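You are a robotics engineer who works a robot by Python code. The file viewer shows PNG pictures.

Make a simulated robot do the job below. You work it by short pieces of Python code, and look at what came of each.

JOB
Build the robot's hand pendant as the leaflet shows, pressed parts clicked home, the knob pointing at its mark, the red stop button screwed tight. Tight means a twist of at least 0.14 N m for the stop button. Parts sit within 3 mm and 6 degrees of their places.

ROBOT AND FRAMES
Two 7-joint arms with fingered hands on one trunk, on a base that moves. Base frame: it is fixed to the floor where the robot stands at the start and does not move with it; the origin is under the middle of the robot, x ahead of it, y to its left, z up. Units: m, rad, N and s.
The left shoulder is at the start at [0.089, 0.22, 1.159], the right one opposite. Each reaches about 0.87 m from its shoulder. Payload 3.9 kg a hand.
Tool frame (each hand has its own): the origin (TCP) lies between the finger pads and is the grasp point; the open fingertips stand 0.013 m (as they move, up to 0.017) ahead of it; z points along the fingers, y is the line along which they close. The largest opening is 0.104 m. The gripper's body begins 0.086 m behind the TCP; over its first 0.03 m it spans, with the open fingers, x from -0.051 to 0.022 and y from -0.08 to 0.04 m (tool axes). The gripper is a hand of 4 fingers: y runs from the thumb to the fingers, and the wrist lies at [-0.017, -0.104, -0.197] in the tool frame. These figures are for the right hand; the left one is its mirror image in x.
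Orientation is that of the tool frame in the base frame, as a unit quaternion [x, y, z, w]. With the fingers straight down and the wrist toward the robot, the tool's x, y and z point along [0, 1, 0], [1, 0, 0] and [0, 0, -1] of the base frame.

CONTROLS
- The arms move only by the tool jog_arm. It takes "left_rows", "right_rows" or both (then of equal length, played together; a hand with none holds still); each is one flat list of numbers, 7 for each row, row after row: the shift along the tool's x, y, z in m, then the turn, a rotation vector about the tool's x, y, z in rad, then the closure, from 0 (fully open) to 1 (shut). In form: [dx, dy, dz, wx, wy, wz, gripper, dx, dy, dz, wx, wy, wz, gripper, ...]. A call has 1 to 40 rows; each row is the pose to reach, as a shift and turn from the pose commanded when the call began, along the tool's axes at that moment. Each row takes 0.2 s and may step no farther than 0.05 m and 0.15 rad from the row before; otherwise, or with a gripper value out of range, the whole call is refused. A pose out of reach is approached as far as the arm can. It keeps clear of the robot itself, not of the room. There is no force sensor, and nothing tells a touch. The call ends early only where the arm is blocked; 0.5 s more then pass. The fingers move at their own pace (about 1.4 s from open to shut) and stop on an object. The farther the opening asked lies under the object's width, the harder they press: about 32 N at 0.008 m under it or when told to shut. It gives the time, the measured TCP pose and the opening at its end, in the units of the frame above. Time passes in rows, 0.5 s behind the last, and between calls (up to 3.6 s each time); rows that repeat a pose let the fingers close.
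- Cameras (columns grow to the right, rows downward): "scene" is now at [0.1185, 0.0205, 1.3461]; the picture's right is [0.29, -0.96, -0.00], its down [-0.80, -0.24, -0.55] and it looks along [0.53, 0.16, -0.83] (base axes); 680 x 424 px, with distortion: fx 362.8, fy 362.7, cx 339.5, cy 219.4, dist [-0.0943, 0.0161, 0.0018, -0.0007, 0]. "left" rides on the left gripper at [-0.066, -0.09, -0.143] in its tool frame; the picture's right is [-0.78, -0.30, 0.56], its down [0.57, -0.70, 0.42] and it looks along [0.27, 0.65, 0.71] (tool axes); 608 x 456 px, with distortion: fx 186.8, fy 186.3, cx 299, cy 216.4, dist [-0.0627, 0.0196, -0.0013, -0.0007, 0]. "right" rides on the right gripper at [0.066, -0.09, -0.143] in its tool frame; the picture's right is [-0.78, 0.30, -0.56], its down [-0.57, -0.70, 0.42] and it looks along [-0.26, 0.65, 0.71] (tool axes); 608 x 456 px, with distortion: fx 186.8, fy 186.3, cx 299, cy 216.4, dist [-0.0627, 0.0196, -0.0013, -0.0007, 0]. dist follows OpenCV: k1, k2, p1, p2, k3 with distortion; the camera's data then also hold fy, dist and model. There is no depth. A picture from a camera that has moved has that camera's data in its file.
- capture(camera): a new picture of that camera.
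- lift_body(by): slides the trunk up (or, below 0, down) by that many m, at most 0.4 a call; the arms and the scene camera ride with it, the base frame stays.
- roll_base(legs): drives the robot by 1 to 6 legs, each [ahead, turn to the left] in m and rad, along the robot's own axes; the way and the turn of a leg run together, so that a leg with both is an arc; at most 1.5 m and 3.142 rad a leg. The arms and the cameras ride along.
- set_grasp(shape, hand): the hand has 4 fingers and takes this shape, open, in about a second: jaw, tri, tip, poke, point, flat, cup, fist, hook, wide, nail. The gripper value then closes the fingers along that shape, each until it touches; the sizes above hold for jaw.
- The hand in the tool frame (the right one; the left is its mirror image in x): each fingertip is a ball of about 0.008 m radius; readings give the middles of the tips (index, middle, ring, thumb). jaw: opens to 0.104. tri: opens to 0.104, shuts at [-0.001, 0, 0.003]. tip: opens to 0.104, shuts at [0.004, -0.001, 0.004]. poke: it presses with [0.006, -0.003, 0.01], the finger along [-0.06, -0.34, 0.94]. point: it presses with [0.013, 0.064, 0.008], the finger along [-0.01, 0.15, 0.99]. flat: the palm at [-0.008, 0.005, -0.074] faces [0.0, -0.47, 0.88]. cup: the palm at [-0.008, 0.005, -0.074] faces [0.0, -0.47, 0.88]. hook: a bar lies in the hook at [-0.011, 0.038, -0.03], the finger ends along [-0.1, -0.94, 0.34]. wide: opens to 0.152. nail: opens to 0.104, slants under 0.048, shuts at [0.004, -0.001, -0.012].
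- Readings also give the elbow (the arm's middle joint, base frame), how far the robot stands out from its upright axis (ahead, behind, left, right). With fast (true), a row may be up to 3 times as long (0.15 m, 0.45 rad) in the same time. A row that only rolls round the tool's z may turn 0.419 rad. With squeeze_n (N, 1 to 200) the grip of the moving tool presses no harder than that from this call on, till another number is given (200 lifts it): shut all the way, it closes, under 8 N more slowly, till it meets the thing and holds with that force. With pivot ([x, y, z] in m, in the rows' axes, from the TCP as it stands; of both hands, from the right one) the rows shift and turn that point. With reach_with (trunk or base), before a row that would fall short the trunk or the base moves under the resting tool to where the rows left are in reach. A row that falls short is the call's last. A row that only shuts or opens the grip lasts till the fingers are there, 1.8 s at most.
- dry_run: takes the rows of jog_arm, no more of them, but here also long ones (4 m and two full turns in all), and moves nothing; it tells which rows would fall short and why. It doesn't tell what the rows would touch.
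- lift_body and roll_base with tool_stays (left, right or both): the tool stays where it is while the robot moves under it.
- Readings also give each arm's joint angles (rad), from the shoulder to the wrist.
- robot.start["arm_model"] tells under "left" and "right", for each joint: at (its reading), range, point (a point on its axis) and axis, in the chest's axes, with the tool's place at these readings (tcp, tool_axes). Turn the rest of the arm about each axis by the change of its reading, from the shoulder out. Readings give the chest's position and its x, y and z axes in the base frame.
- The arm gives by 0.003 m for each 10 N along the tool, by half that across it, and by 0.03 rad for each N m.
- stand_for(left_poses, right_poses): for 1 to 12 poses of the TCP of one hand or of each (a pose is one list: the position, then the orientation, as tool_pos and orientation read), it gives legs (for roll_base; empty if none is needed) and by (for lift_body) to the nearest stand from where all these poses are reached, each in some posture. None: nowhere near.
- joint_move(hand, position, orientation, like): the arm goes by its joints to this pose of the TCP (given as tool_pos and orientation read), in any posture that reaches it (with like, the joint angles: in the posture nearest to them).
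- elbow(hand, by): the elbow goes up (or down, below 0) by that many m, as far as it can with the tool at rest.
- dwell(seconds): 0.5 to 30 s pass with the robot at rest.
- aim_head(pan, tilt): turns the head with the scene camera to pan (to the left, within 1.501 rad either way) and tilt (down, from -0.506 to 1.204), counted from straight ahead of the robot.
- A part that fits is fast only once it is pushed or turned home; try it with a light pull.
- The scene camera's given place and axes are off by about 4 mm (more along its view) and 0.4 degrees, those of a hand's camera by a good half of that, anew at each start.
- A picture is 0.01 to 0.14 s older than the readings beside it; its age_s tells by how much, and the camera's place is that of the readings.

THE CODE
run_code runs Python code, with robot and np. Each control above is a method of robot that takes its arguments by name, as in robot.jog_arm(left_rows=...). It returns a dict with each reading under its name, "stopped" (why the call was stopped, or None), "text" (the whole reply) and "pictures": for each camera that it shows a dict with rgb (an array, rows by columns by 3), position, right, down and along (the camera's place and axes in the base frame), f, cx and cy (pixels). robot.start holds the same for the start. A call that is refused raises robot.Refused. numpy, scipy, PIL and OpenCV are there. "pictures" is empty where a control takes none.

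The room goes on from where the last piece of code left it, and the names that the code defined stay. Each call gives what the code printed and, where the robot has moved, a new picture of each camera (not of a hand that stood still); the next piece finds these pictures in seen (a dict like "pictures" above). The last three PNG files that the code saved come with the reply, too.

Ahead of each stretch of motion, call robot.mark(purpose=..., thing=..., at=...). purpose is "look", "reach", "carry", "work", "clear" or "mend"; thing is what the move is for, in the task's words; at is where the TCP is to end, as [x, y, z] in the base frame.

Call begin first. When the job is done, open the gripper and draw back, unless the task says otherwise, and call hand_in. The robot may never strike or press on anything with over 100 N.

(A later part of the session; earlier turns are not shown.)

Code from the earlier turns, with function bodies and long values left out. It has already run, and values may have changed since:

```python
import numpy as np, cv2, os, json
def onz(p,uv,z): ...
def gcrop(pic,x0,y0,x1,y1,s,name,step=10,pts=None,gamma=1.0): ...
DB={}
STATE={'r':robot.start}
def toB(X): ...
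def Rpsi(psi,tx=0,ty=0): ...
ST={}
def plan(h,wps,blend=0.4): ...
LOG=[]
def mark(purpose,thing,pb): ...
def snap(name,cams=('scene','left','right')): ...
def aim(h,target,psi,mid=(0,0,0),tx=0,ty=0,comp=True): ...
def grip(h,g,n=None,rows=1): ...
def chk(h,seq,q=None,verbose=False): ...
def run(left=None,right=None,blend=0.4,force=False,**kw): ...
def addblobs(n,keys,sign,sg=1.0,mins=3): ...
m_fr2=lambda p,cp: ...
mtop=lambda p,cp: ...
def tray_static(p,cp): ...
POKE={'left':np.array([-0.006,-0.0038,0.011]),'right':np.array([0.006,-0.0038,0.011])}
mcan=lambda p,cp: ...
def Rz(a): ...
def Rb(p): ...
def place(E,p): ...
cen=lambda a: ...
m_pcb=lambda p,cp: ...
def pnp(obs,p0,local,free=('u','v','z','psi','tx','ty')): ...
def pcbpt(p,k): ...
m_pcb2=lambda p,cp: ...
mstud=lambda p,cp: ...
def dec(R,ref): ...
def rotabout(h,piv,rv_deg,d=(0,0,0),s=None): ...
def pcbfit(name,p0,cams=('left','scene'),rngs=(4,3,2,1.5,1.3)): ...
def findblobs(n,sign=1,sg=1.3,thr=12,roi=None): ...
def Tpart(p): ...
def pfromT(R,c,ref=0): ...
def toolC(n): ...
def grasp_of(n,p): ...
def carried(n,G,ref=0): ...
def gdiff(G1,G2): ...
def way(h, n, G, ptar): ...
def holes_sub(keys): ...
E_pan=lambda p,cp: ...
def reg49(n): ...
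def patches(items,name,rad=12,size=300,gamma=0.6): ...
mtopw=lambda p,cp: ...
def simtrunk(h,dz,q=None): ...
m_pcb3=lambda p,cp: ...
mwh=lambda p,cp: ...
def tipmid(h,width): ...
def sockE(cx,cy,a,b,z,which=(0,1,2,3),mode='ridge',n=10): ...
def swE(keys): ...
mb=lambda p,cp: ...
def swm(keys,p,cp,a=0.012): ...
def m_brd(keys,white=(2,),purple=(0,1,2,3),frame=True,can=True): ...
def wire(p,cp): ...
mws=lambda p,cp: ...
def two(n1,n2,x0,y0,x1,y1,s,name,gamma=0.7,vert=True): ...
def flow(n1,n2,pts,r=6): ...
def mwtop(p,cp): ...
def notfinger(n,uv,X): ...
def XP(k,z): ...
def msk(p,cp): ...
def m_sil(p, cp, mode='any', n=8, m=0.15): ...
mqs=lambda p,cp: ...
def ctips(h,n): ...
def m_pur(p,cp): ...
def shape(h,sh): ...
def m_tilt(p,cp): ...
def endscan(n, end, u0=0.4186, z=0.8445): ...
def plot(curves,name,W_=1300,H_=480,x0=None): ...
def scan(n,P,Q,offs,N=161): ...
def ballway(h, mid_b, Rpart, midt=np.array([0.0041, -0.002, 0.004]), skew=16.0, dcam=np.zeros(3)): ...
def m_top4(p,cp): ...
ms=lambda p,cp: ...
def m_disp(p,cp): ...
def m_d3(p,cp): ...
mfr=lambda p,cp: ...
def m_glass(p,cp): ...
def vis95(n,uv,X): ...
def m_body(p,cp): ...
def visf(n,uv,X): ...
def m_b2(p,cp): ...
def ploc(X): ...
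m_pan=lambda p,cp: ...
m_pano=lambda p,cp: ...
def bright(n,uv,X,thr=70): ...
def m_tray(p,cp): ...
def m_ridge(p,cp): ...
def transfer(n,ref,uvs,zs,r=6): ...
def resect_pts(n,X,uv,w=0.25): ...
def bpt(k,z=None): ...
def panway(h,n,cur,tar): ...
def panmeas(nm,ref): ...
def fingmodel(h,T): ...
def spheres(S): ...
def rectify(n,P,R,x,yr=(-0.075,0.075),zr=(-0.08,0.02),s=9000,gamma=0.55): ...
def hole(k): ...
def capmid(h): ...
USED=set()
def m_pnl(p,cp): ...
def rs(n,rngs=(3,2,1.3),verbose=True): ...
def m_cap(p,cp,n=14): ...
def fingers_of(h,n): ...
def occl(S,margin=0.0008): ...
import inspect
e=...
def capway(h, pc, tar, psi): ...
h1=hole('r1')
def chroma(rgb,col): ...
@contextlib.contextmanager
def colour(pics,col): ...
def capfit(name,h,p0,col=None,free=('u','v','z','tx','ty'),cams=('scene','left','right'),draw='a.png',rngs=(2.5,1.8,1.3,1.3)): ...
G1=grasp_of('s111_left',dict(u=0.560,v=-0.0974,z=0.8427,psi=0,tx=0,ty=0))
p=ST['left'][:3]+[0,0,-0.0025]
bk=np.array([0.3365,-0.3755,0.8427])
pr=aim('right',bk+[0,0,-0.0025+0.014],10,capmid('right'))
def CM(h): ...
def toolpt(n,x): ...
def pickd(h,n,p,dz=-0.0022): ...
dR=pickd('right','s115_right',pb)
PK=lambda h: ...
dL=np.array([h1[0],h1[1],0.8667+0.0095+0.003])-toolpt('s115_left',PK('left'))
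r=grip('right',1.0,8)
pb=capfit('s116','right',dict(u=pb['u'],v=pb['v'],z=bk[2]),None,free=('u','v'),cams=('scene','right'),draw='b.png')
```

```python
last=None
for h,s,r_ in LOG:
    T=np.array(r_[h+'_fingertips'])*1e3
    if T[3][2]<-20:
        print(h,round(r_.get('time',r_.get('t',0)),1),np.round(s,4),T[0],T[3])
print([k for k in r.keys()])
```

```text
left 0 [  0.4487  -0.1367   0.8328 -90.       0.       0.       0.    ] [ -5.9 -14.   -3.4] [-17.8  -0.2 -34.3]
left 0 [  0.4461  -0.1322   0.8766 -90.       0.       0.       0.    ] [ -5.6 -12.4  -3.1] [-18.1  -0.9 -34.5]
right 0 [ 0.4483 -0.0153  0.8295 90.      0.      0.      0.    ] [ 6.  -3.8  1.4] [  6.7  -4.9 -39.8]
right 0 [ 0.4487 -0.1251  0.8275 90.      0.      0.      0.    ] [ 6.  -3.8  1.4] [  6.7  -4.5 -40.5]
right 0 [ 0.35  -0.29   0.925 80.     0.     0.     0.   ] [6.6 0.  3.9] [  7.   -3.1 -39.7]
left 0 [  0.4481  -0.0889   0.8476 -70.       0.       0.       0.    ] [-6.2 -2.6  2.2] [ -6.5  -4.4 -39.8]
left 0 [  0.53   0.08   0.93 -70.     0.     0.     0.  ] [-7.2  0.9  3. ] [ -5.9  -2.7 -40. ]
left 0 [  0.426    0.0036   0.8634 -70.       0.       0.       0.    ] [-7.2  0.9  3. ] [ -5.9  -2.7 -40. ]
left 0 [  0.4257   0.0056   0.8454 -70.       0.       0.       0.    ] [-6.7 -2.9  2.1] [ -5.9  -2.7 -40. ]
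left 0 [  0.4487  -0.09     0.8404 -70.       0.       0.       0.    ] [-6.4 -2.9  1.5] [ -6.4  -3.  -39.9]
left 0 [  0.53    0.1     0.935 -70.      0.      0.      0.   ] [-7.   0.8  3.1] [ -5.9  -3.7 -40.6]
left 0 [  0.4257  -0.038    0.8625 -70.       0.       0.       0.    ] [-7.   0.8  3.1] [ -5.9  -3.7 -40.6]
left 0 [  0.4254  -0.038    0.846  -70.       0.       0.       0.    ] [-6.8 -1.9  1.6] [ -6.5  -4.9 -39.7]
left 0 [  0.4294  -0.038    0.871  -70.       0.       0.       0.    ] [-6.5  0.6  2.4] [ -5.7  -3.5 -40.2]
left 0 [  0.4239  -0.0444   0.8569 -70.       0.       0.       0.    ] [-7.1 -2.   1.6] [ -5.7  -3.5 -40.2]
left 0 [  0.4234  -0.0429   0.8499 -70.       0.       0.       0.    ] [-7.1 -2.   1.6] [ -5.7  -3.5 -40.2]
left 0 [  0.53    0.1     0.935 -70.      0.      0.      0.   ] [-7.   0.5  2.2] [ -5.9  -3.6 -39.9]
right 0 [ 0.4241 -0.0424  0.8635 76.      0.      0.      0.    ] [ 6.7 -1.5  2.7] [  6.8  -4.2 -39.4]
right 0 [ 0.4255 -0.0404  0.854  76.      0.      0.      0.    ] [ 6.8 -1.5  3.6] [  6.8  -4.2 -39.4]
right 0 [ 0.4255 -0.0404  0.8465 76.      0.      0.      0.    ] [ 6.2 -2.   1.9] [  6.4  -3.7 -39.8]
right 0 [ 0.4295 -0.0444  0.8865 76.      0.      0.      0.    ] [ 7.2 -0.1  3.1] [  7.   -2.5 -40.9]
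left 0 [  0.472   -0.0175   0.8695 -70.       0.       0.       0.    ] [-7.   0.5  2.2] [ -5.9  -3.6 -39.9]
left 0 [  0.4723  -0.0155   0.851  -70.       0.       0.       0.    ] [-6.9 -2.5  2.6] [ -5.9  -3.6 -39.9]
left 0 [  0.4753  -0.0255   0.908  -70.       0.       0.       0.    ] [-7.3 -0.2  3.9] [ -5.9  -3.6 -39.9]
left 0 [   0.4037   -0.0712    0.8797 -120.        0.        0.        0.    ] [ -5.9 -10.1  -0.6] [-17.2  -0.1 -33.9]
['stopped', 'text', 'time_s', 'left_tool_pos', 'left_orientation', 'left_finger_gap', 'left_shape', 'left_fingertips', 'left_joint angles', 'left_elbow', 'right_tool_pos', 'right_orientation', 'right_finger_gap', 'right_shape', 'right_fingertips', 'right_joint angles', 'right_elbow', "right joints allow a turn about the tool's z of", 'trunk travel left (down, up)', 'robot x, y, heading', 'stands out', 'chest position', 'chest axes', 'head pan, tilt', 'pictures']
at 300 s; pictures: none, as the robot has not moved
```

```python
tipL=np.array([-0.0059,-0.011,-0.001])
b=toolpt('s116_left',tipL);d=np.array([h1[0],h1[1],0.8667+0.0095])-b;print(d*1e3)
pt=ST['left'][:3]+d
mark('work','yellow button cap',pt+[0,0,-0.009])
r=run(left=[dict(p=pt+[0,0,0.004],v=0.03),dict(p=pt+[0,0,-0.009],v=0.012)])
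print(np.array(r['left_fingertips'])*1e3)
snap('s117',('scene','left'))
for c in ['scene','left']: rs('s117_'+c)
print(ctips('left','s117_left')[0]*1e3)
patches([('s117_scene',[h1[0],h1[1],0.867]),('s117_left',[h1[0],h1[1],0.867])],'a.png',rad=22,size=500)
```

```text
[-4.8384 -7.5099 -6.9337]
left t 302.0 tcp [ 0.3971 -0.0791  0.874 ] psi -120.0 off mm [-1.7 -0.5 10.3] deg [-0.1   0.05 -0.  ] gap 0.0 stopped None
[[ -5.9 -11.1  -2. ]
 [ 10.8  -4.3 -45.6]
 [ 30.   -7.  -54. ]
 [-17.4  -1.4 -33.6]]
resect s117_scene [-0.3 -0.3 -0.5  0.  -0.7  1.8] n 223 med 0.11
resect s117_left [-0.2 -0.2 -0.1  1.4  3.6  1.7] n 152 med 0.11
[396.9589 -67.0634 875.6576]
at 302 s; pictures: scene, left, a.png
```

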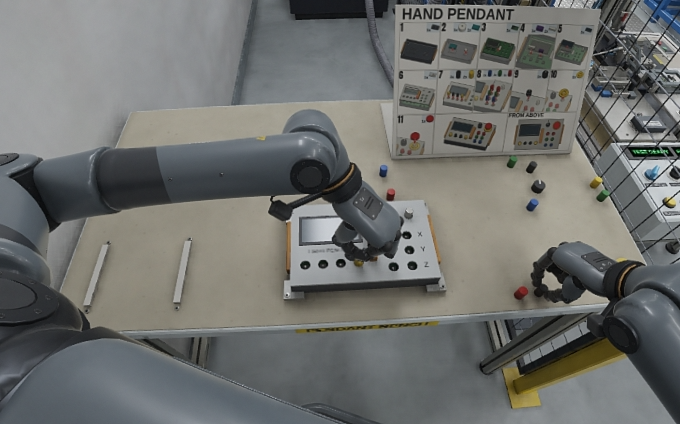

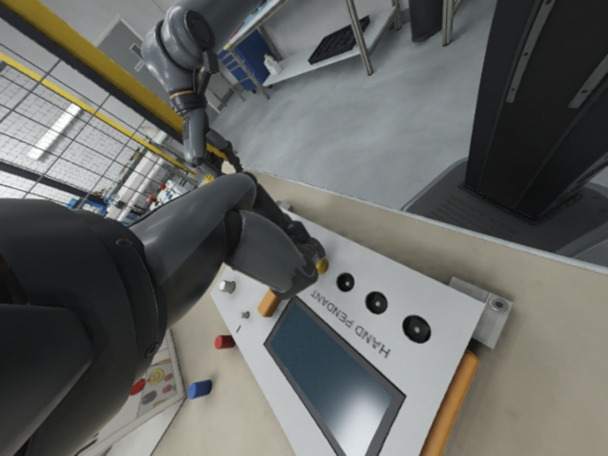

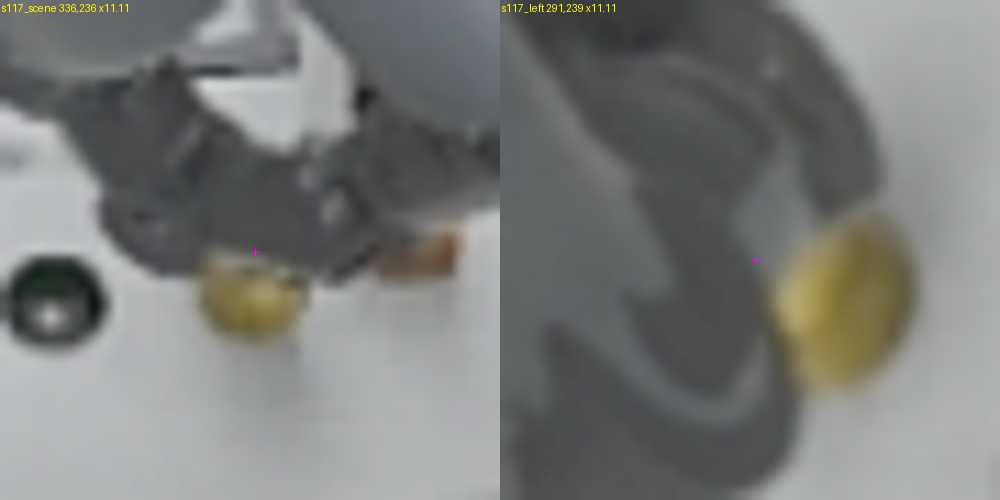

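```python
h2=hole('r2');h3=hole('r3')
G2=grasp_of('s116_right',dict(u=pb['u'],v=pb['v'],z=0.8427,psi=0,tx=0,ty=0))
p1=capway('right',pb,[h2[0],h2[1],0.8786],10)
PARKL=np.array([0.53,0.10,0.935])
mark('carry','black button cap',p1)
r=run(left=[dict(d=[0,0,0.02],v=0.06),dict(d=[0.01,0.01,0.03],v=0.15),dict(p=PARKL,psi=-70,v=0.2)],
      right=[dict(d=[0,0,0.02],v=0.08),dict(d=[0,0,0.045],v=0.15),dict(p=p1+[0,0,0.025],v=0.2),dict(p=p1,v=0.06)])
snap('s118');USED.add('r2')
for c in ['scene','left','right']: rs('s118_'+c)
pc=capfit('s118','right',dict(u=h1[0],v=h1[1],z=0.8665,h=0.013),'yellow',free=('u','v','z'))
e=carried('s118_right',G2);print({k:round(float(v),4) for k,v in e.items()},h2)
pb=capfit('s118','right',dict(u=e['u'],v=e['v'],z=e['z']),None,draw='b.png',rngs=(1.3,1.0,1.0))
print(ctips('right','s118_right')*1e3)
```

```text
Traceback (most recent call last):
  File "code202", line 6, in <module>
    r=run(left=[dict(d=[0,0,0.02],v=0.06),dict(d=[0.01,0.01,0.03],v=0.15),dict(p=PARKL,psi=-70,v=0.2)],
  File "code54", line 22, in run
    if not force and(m['wall']<0.015 or m['fence']<0.012 or m['elbow_bench']<0.0):raise RuntimeError((h,m))
                                                                                  ^^^^^^^^^^^^^^^^^^^^^^^^^
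RuntimeError: ('left', {'wall': -0.002, 'fence': 0.505, 'elbow_bench': 0.148, 'j6': -1.077, 'lim': 0.181})
at 302 s; pictures: none, as the robot has not moved
```

```python
print(np.round(STATE['r']['left_joint angles'],2),toB(STATE['r']['left_elbow']))
for P_,ps in (((0.53,0.10,0.935),-70),((0.53,0.10,0.935),-120),((0.55,0.05,0.92),-120),((0.55,0.07,0.92),-100),((0.50,0.07,0.92),-135),((0.56,0.06,0.91),-90),((0.55,0.10,0.91),-140)):
    s=plan('left',[dict(d=[0,0,0.02],v=0.06),dict(d=[0.01,0.01,0.03],v=0.15),dict(p=P_,psi=ps,v=0.2)]);print(P_,ps,end=' ');chk('left',s,verbose=True)
    print('   cam',np.round(np.array(P_)+toB(Rpsi(ps)@[-0.066,-0.09,-0.143]),3))
```

```text
[ 0.58  1.08 -0.89  2.25  1.49 -1.06 -0.66] [0.3705 0.3421 1.0982]
(0.53, 0.1, 0.935) -70 left {'wall': -0.002, 'fence': 0.505, 'elbow_bench': 0.148, 'j6': -1.077, 'lim': 0.181} end q [ 0.19  1.82 -0.49  2.29  1.75 -0.55 -0.28] elbow [0.28 0.43 1.27]
   cam [0.437 0.162 1.078]
(0.53, 0.1, 0.935) -120 left {'wall': 0.023, 'fence': 0.505, 'elbow_bench': 0.149, 'j6': -1.292, 'lim': 0.242} end q [ 0.46  1.45 -0.52  1.94  2.08 -1.29 -1.26] elbow [0.33 0.41 1.19]
   cam [0.518 0.211 1.078]
(0.55, 0.05, 0.92) -120 left {'wall': 0.056, 'fence': 0.505, 'elbow_bench': 0.148, 'j6': -1.312, 'lim': 0.248} end q [ 0.6   1.27 -0.63  1.85  1.95 -1.31 -1.18] elbow [0.36 0.37 1.15]
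   cam [0.538 0.161 1.063]
(0.55, 0.07, 0.92) -100 left {'wall': 0.024, 'fence': 0.505, 'elbow_bench': 0.148, 'j6': -1.088, 'lim': 0.242} end q [ 0.44  1.43 -0.55  1.99  1.92 -1.05 -0.91] elbow [0.33 0.41 1.18]
   cam [0.501 0.17  1.063]
(0.5, 0.07, 0.92) -135 left {'wall': 0.042, 'fence': 0.505, 'elbow_bench': 0.148, 'j6': -1.397, 'lim': 0.246} end q [ 0.55  1.35 -0.61  1.98  2.03 -1.4  -1.37] elbow [0.35 0.39 1.16]
   cam [0.517 0.18  1.063]
(0.56, 0.06, 0.91) -90 left {'wall': 0.023, 'fence': 0.505, 'elbow_bench': 0.148, 'j6': -1.082, 'lim': 0.241} end q [ 0.43  1.42 -0.59  2.02  1.8  -0.93 -0.7 ] elbow [0.33 0.41 1.17]
   cam [0.494 0.15  1.053]
(0.55, 0.1, 0.91) -140 left {'wall': 0.056, 'fence': 0.505, 'elbow_bench': 0.148, 'j6': -1.555, 'lim': 0.248} end q [ 0.63  1.26 -0.65  1.73  2.01 -1.56 -1.56] elbow [0.37 0.37 1.15]
   cam [0.577 0.208 1.053]
at 302 s; pictures: none, as the robot has not moved
```

```python
PARKL=np.array([0.54,0.05,0.915])
mark('carry','black button cap',p1)
r=run(left=[dict(d=[0,0,0.02],v=0.06),dict(d=[0.01,0.01,0.03],v=0.15),dict(p=PARKL,v=0.2)],
      right=[dict(d=[0,0,0.02],v=0.08),dict(d=[0,0,0.045],v=0.15),dict(p=p1+[0,0,0.025],v=0.2),dict(p=p1,v=0.06)])
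snap('s118');USED.add('r2')
for c in ['scene','left','right']: rs('s118_'+c)
pc=capfit('s118','right',dict(u=h1[0],v=h1[1],z=0.8665,h=0.013),'yellow',free=('u','v','z'))
e=carried('s118_right',G2);print({k:round(float(v),4) for k,v in e.items()},h2)
pb=capfit('s118','right',dict(u=e['u'],v=e['v'],z=e['z']),None,draw='b.png',rngs=(1.3,1.0,1.0))
print(ctips('right','s118_right')*1e3)
```

```text
left t 305.6 tcp [0.539  0.0504 0.9168] psi -120.1 off mm [-1.   0.4  1.8] deg [ 0.05  0.36 -0.12] gap 0.0 stopped None
right t 305.6 tcp [ 0.3971 -0.0391  0.8819] psi 10.2 off mm [-1.4 -0.1  4.3] deg [ 0.31 -0.19  0.19] gap 0.0102 stopped None
resect s118_scene [-0.3 -0.2 -0.5 -0.1 -0.7  0.6] n 131 med 0.19
resect s118_left [-0.2 -0.3  0.3  0.3  0.5  0. ] n 209 med 0.19
resect s118_right [-0.4 -2.4  0.5 -4.1 -0.3 -0.1] n 209 med 0.11
{'r': 7.5, 'h': 13.0, 'tx': 0.0, 'ty': 0.0, 'u': 399.7, 'v': -65.0, 'z': 867.5} med 0.00 n [0, 0, 0]
bottom [399.7095 -65.0336 854.53  ]
{'u': 0.3975, 'v': -0.0365, 'z': 0.8814, 'psi': -0.0547, 'tx': -0.0612, 'ty': 0.1647} [ 0.3973 -0.0352  0.8536]
{'r': 7.5, 'h': 22.0, 'tx': 4.98, 'ty': 0.17, 'u': 398.8, 'v': -37.3, 'z': 880.4} med 0.18 n [6, 21, 25]
bottom [398.7301 -35.3963 858.4815]
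[[410.2492 -29.1729 878.8018]
 [398.746  -50.4222 940.1271]
 [399.4719 -70.0211 947.157 ]
 [386.5008 -41.3034 879.3604]]
at 306 s; pictures: scene, right, left, a.png, b.png
```

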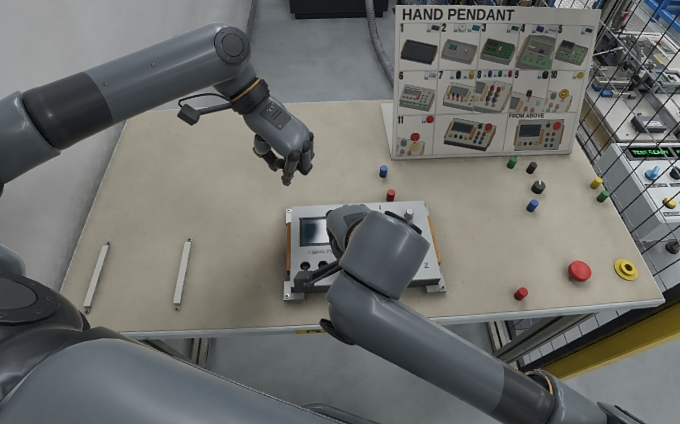

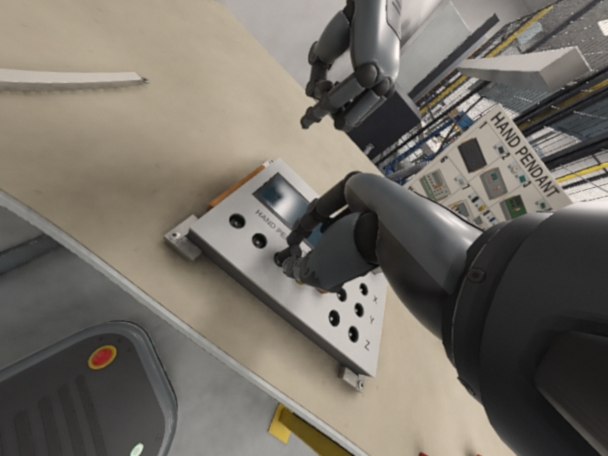

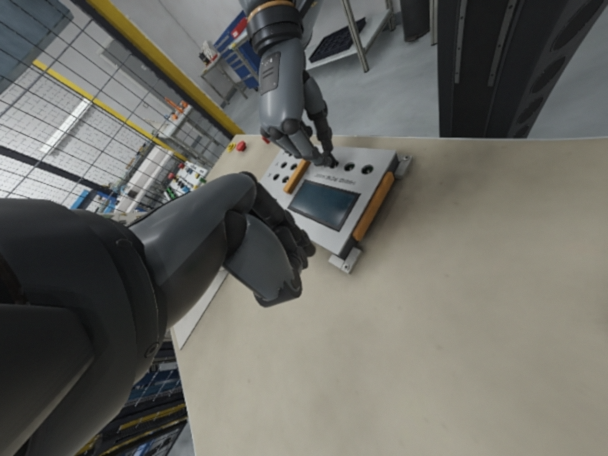

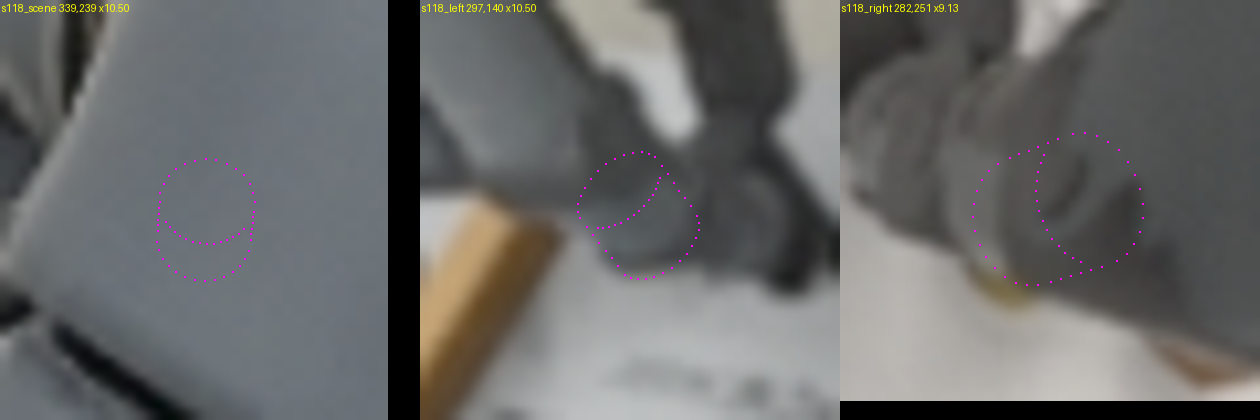

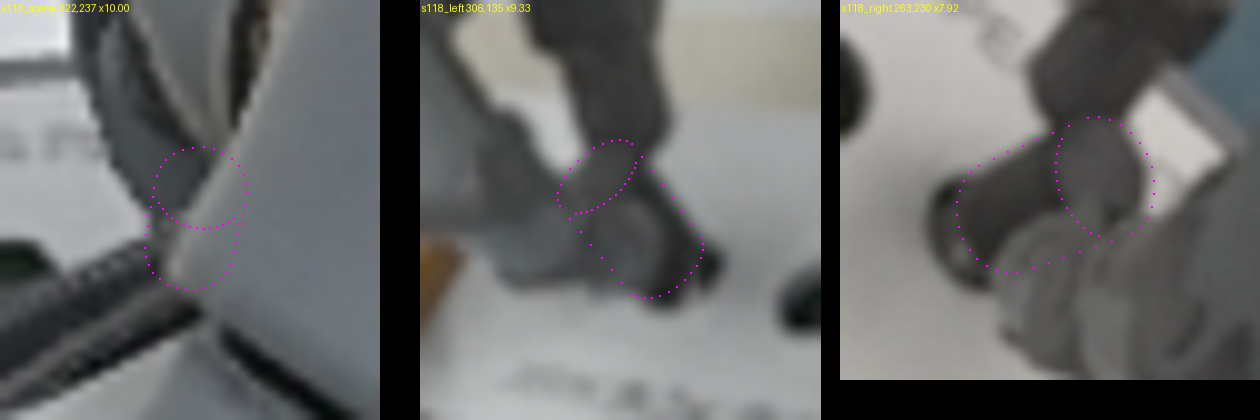

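```python
pb=capfit('s118','right',dict(u=e['u'],v=e['v'],z=e['z']),None,cams=('left','right'),free=('u','v','z'),draw=None,rngs=(1.3,1.0,1.0))
pb=capfit('s118','right',dict(u=e['u'],v=e['v'],z=e['z']),None,cams=('left','right'),draw='b.png',rngs=(1.3,1.0,1.0))
two('s116_right','s118_right',265,235,315,280,11,'c.png',vert=False,gamma=0.55)
print(np.array(STATE['r']['right_fingertips'])*1e3)
```

```text
{'r': 7.5, 'h': 22.0, 'tx': 0.0, 'ty': 0.0, 'u': 398.8, 'v': -36.0, 'z': 880.2} med 0.13 n [15, 19]
bottom [398.7644 -36.0232 858.194 ]
{'r': 7.5, 'h': 22.0, 'tx': 5.15, 'ty': -0.14, 'u': 398.7, 'v': -37.4, 'z': 880.3} med 0.20 n [21, 24]
bottom [398.7426 -35.3981 858.4346]
[[  7.6  13.1   3.8]
 [-11.1  -1.9 -57.6]
 [-30.5  -4.6 -64.7]
 [ -0.2 -12.4   3.2]]
at 306 s; pictures: b.png, t.png, c.png
```

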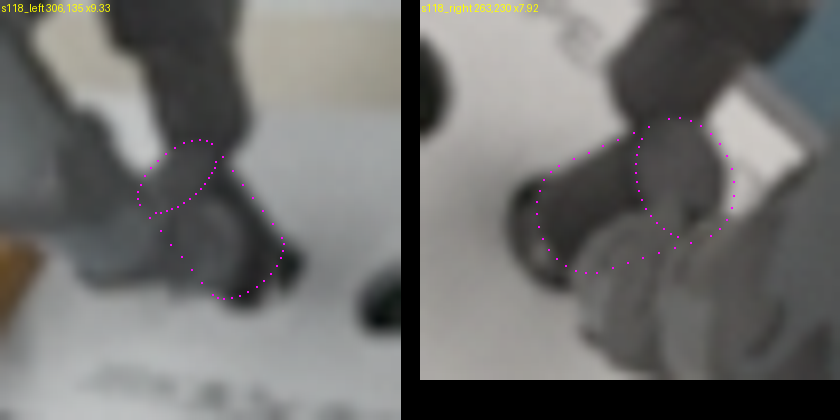

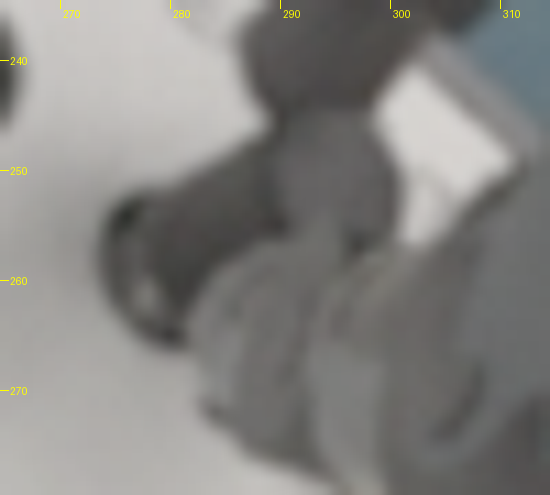

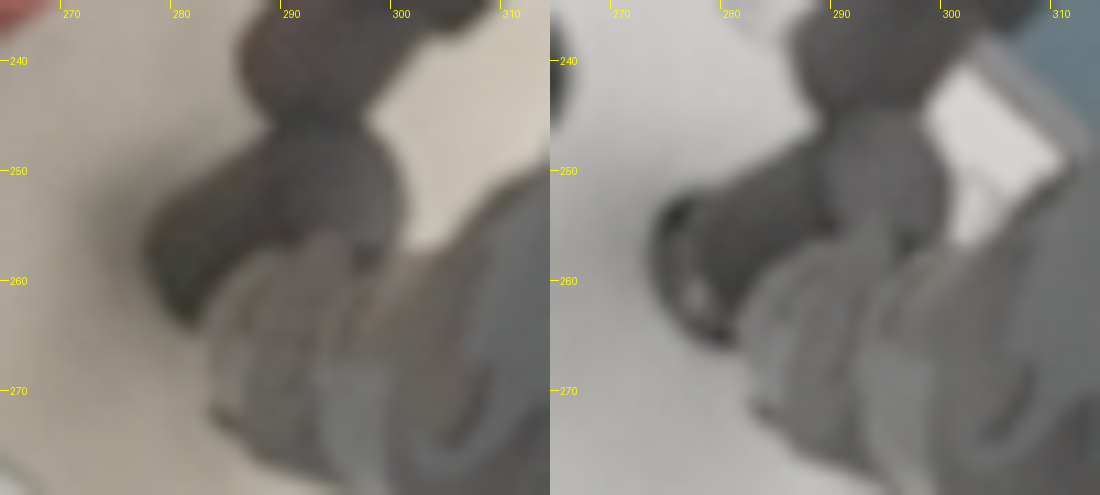

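```python
p=ST['right'][:3]+[-0.0009,0.0007,-0.0135]
mark('carry','black button cap',p)
r=run(right=[dict(d=[-0.0009,0.0007,-0.002],v=0.02),dict(p=p,v=0.02)])
snap('s119',('left','right'))
for c in ['left','right']: rs('s119_'+c)
e=carried('s119_right',G2);print({k:round(float(v),4) for k,v in e.items()},h2)
print(ctips('right','s119_right')*1e3)
pb=capfit('s119','right',dict(u=h2[0],v=h2[1],z=0.8675,h=0.014),None,cams=('left','right'),free=('u','v','z'),draw='b.png',rngs=(1.3,1.0,1.0))
two('s118_right','s119_right',265,235,315,280,11,'c.png',vert=False,gamma=0.55)
```

```text
right t 307.0 tcp [ 0.3981 -0.0387  0.8682] psi 10.2 off mm [ 0.5 -0.5  4.1] deg [ 0.38 -0.28  0.19] gap 0.0102 stopped None
resect s119_left [-0.2 -0.1  0.2  0.6  0.6 -0. ] n 204 med 0.20
resect s119_right [-0.3 -1.2 -0.5 -4.1 -0.2  0.2] n 205 med 0.11
{'u': 0.3966, 'v': -0.0352, 'z': 0.8679, 'psi': -0.0509, 'tx': -0.0148, 'ty': 0.1299} [ 0.3973 -0.0352  0.8536]
[[409.3752 -27.9618 865.3131]
 [397.8363 -49.2616 926.6142]
 [398.5592 -68.8661 933.6286]
 [385.6272 -40.0943 865.8474]]
{'r': 7.5, 'h': 14.0, 'tx': 0.0, 'ty': 0.0, 'u': 397.5, 'v': -35.8, 'z': 866.4} med 0.19 n [19, 19]
bottom [397.48   -35.7651 852.4095]
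at 307 s; pictures: scene, right, b.png, t.png, c.png
```

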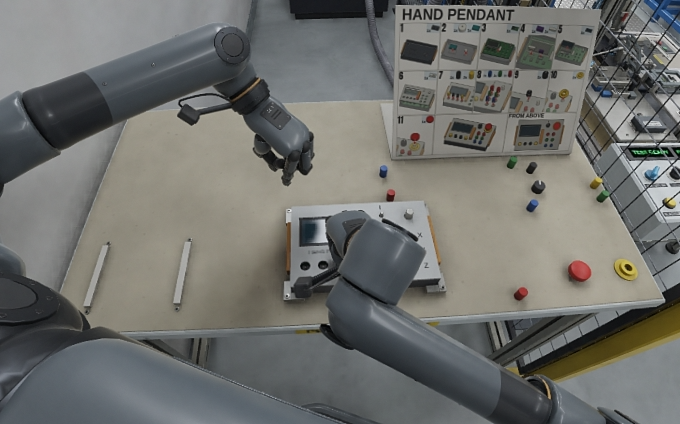

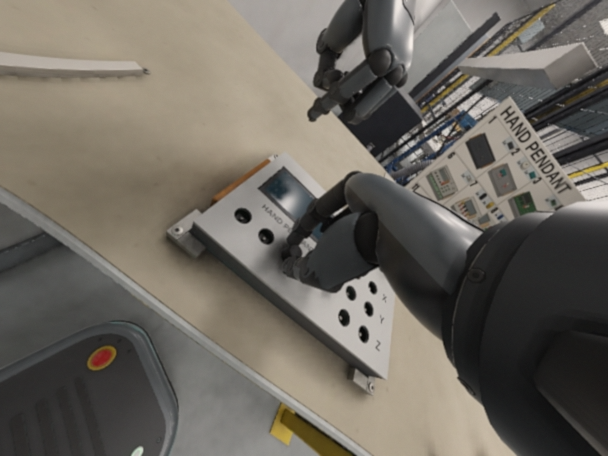

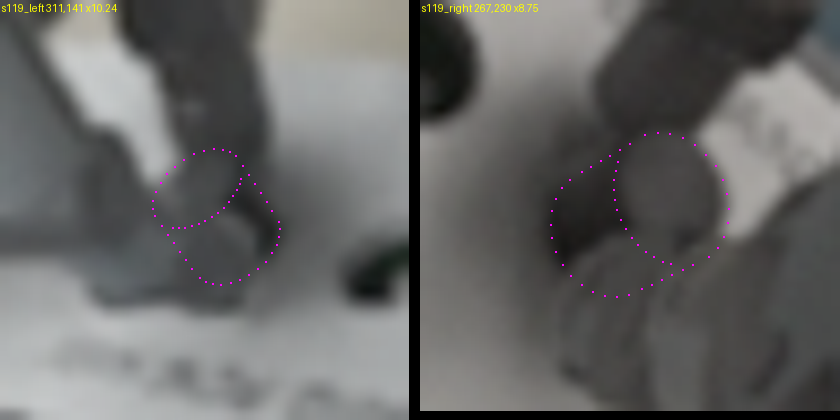

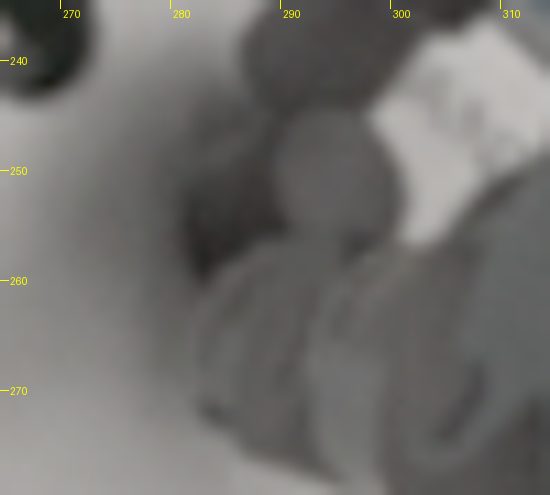

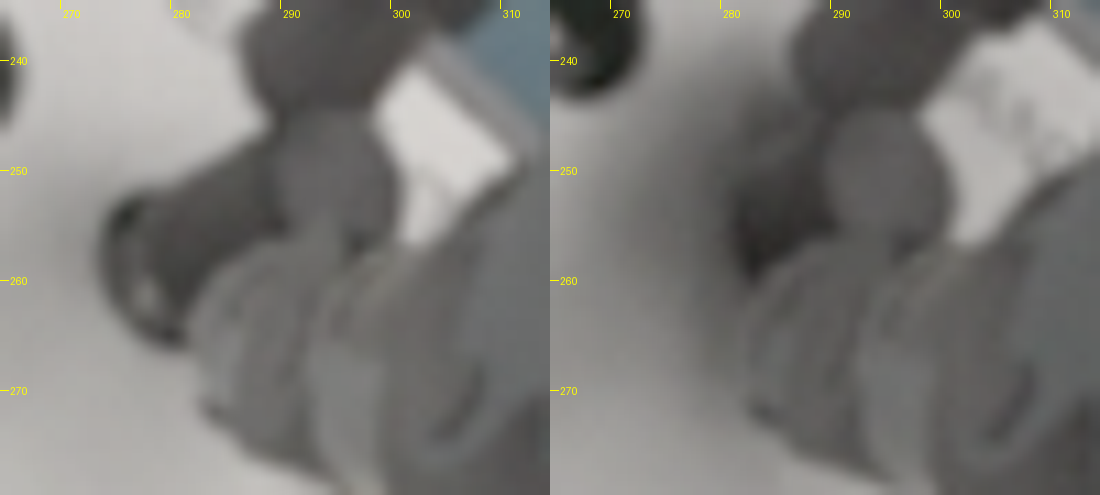

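```python
p=ST['right'][:3].copy()
mark('work','black button cap',p+[0,0,0.003])
r=run(right=[dict(p=p+[0,0,-0.004],v=0.012)])
snap('s120',('left','right'))
r=run(right=[dict(p=p+[0,0,0.003],v=0.015)])
snap('s121',('left','right'))
for s in('s120','s121'):
    for c in ['left','right']: rs(s+'_'+c)
    e=carried(s+'_right',G2);print({k:round(float(v),4) for k,v in e.items()})
    pb=capfit(s,'right',dict(u=h2[0],v=h2[1],z=0.867,h=0.014),None,cams=('left','right'),free=('u','v','z'),draw=None,rngs=(2,1.3,1.0))
two('s120_right','s121_right',265,235,315,280,11,'c.png',vert=False,gamma=0.55)
two('s120_left','s121_left',305,135,350,180,12,'d.png',vert=False,gamma=0.55)
```

```text
right t 308.0 tcp [ 0.3976 -0.0385  0.8674] psi 10.3 off mm [-0.  -0.2  7.3] deg [ 0.54 -0.3   0.29] gap 0.0109 stopped None
right t 309.1 tcp [ 0.3972 -0.0394  0.8696] psi 10.2 off mm [-0.4 -1.2  2.5] deg [ 0.31 -0.19  0.19] gap 0.0108 stopped None
resect s120_left [-0.1 -0.2  0.3  0.2  0.3 -0.2] n 201 med 0.20
resect s120_right [-0.1 -1.  -0.3 -1.4  0.2  1.4] n 204 med 0.11
{'u': 0.3961, 'v': -0.0354, 'z': 0.867, 'psi': 0.0339, 'tx': 0.1805, 'ty': -0.1544}
{'r': 7.5, 'h': 14.0, 'tx': 0.0, 'ty': 0.0, 'u': 397.3, 'v': -35.6, 'z': 866.0} med 0.09 n [17, 16]
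bottom [397.284  -35.6442 851.9996]
resect s121_left [-0.2 -0.2  0.3  0.7  0.3 -0.1] n 206 med 0.20
resect s121_right [-0.4 -0.8 -0.6 -0.7 -0.3  0.5] n 205 med 0.11
{'u': 0.3958, 'v': -0.0362, 'z': 0.87, 'psi': -0.0236, 'tx': 0.018, 'ty': 0.0691}
{'r': 7.5, 'h': 14.0, 'tx': 0.0, 'ty': 0.0, 'u': 396.9, 'v': -35.8, 'z': 866.1} med 0.12 n [17, 12]
bottom [396.9119 -35.7632 852.0932]
at 309 s; pictures: scene, c.png, t.png, d.png
```

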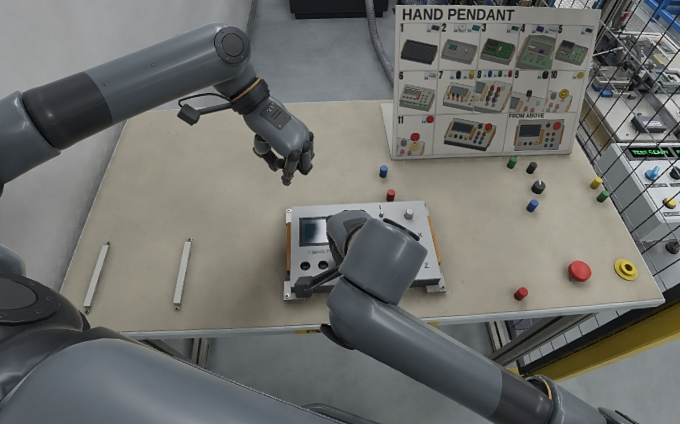

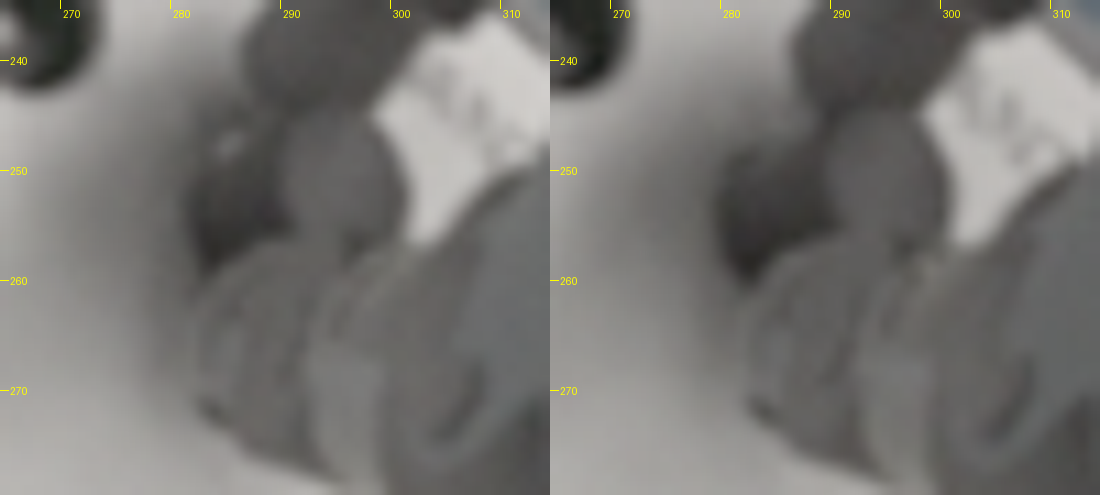

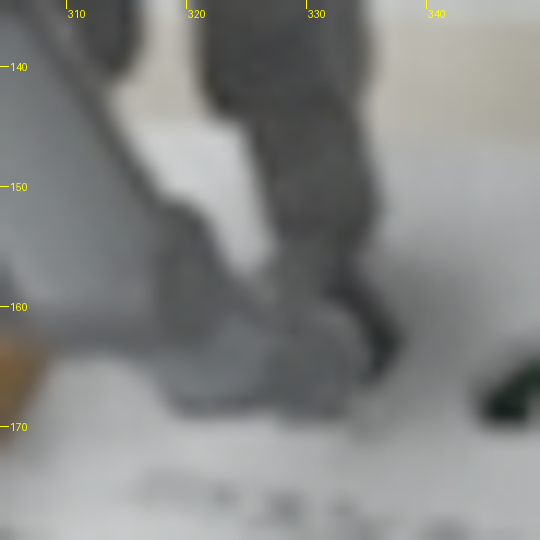

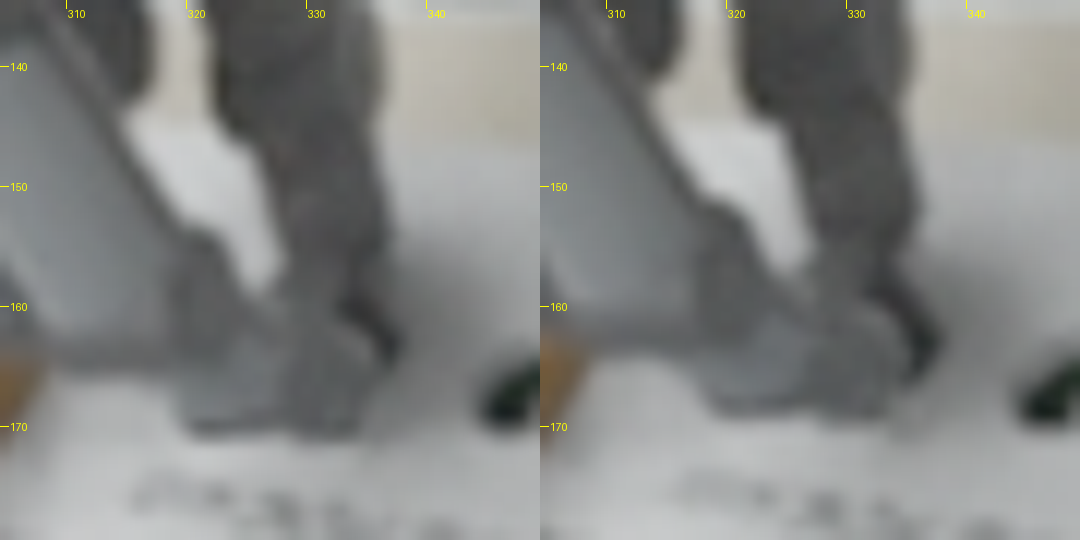

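```python
mark('work','black button cap',p+[0,0,0.007])
r=run(right=[dict(p=p+[0,0,0.007],v=0.015)])
snap('s122',('left','right'))
for s in('s122',):
    for c in ['left','right']: rs(s+'_'+c)
    e=carried(s+'_right',G2);print({k:round(float(v),4) for k,v in e.items()})
print(np.array(r['right_fingertips'])*1e3)
two('s121_right','s122_right',265,235,315,280,11,'c.png',vert=False,gamma=0.55)
two('s121_left','s122_left',305,135,350,180,12,'d.png',vert=False,gamma=0.55)
```

```text
right t 310.0 tcp [ 0.3954 -0.0395  0.8742] psi 10.2 off mm [-2.1 -1.2  3.1] deg [ 0.38 -0.28  0.19] gap 0.0108 stopped None
resect s122_left [-0.1 -0.2  0.3  0.7  0.4  0.1] n 208 med 0.20
resect s122_right [ 0.  -2.4 -0.4 -2.9 -0.2 -0.1] n 208 med 0.11
{'u': 0.3958, 'v': -0.0358, 'z': 0.8739, 'psi': -0.0019, 'tx': 0.039, 'ty': 0.0847}
[[  7.6  13.1   3.8]
 [-11.1  -1.9 -57.6]
 [-30.5  -4.6 -64.7]
 [ -0.2 -12.4   3.2]]
at 310 s; pictures: scene, right, c.png, t.png, d.png
```

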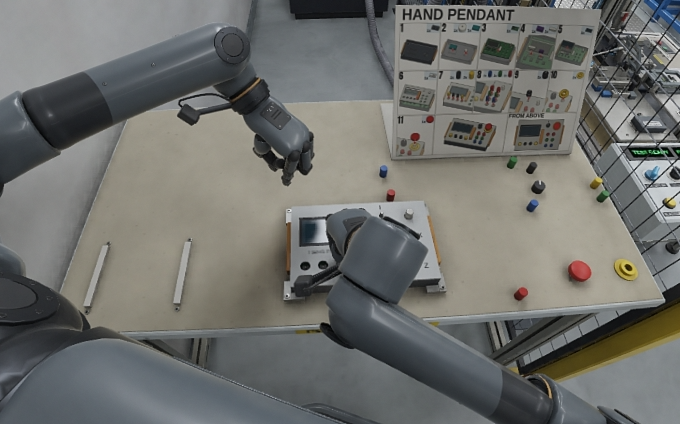

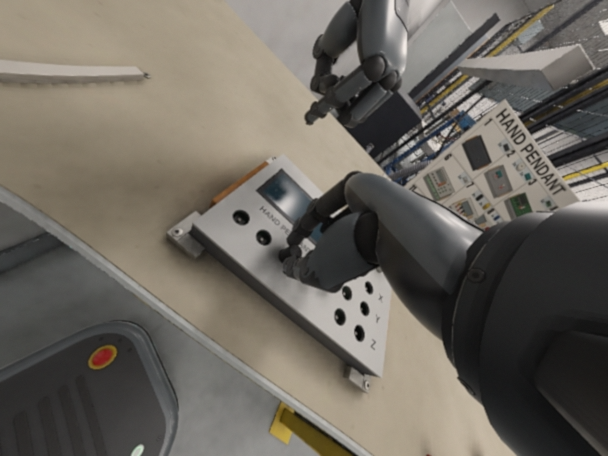

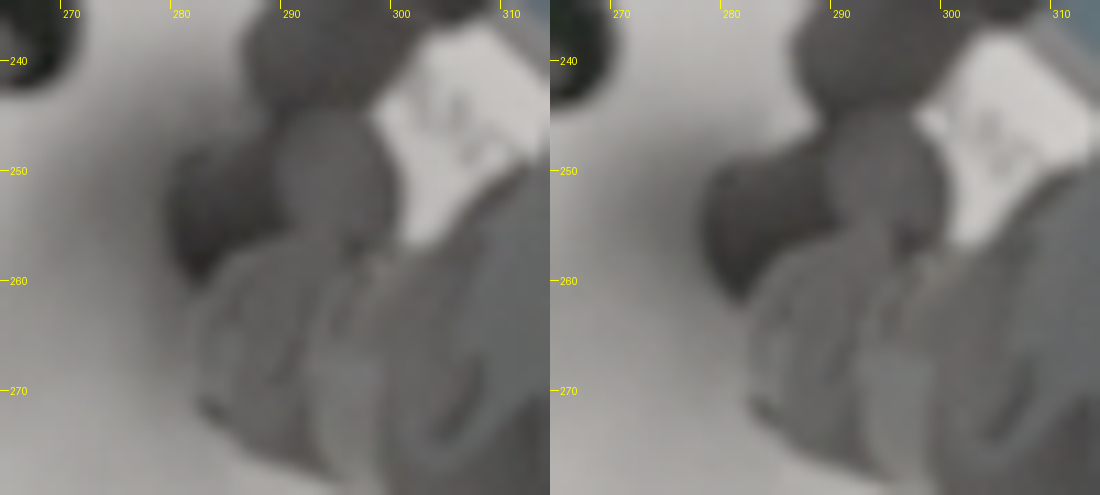

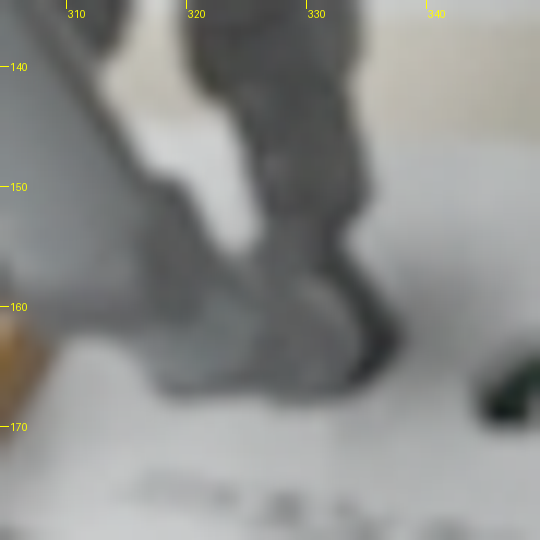

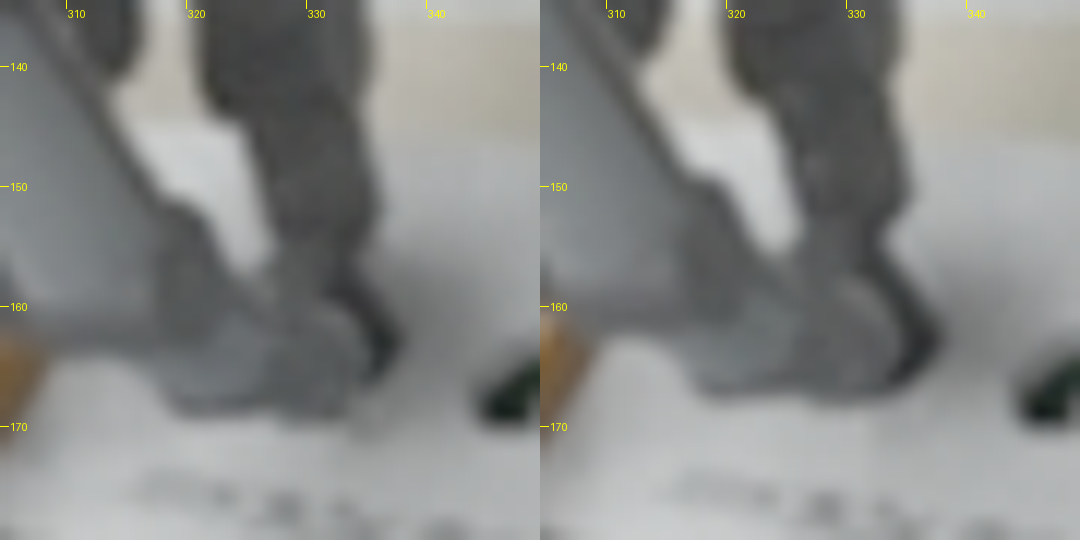

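```python
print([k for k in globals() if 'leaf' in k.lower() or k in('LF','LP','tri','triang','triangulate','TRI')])
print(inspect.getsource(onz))
gcrop(DB['s110_scene'],380,0,620,180,5,'a.png')
gcrop(DB['s110_right'],280,30,540,240,4.5,'b.png')
gcrop(DB['s110_left'],0,20,300,240,4,'c.png')
```

```text
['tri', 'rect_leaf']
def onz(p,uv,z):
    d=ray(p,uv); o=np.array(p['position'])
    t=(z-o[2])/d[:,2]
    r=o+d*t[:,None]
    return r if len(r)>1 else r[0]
at 310 s; pictures: a.png, b.png, c.png
```

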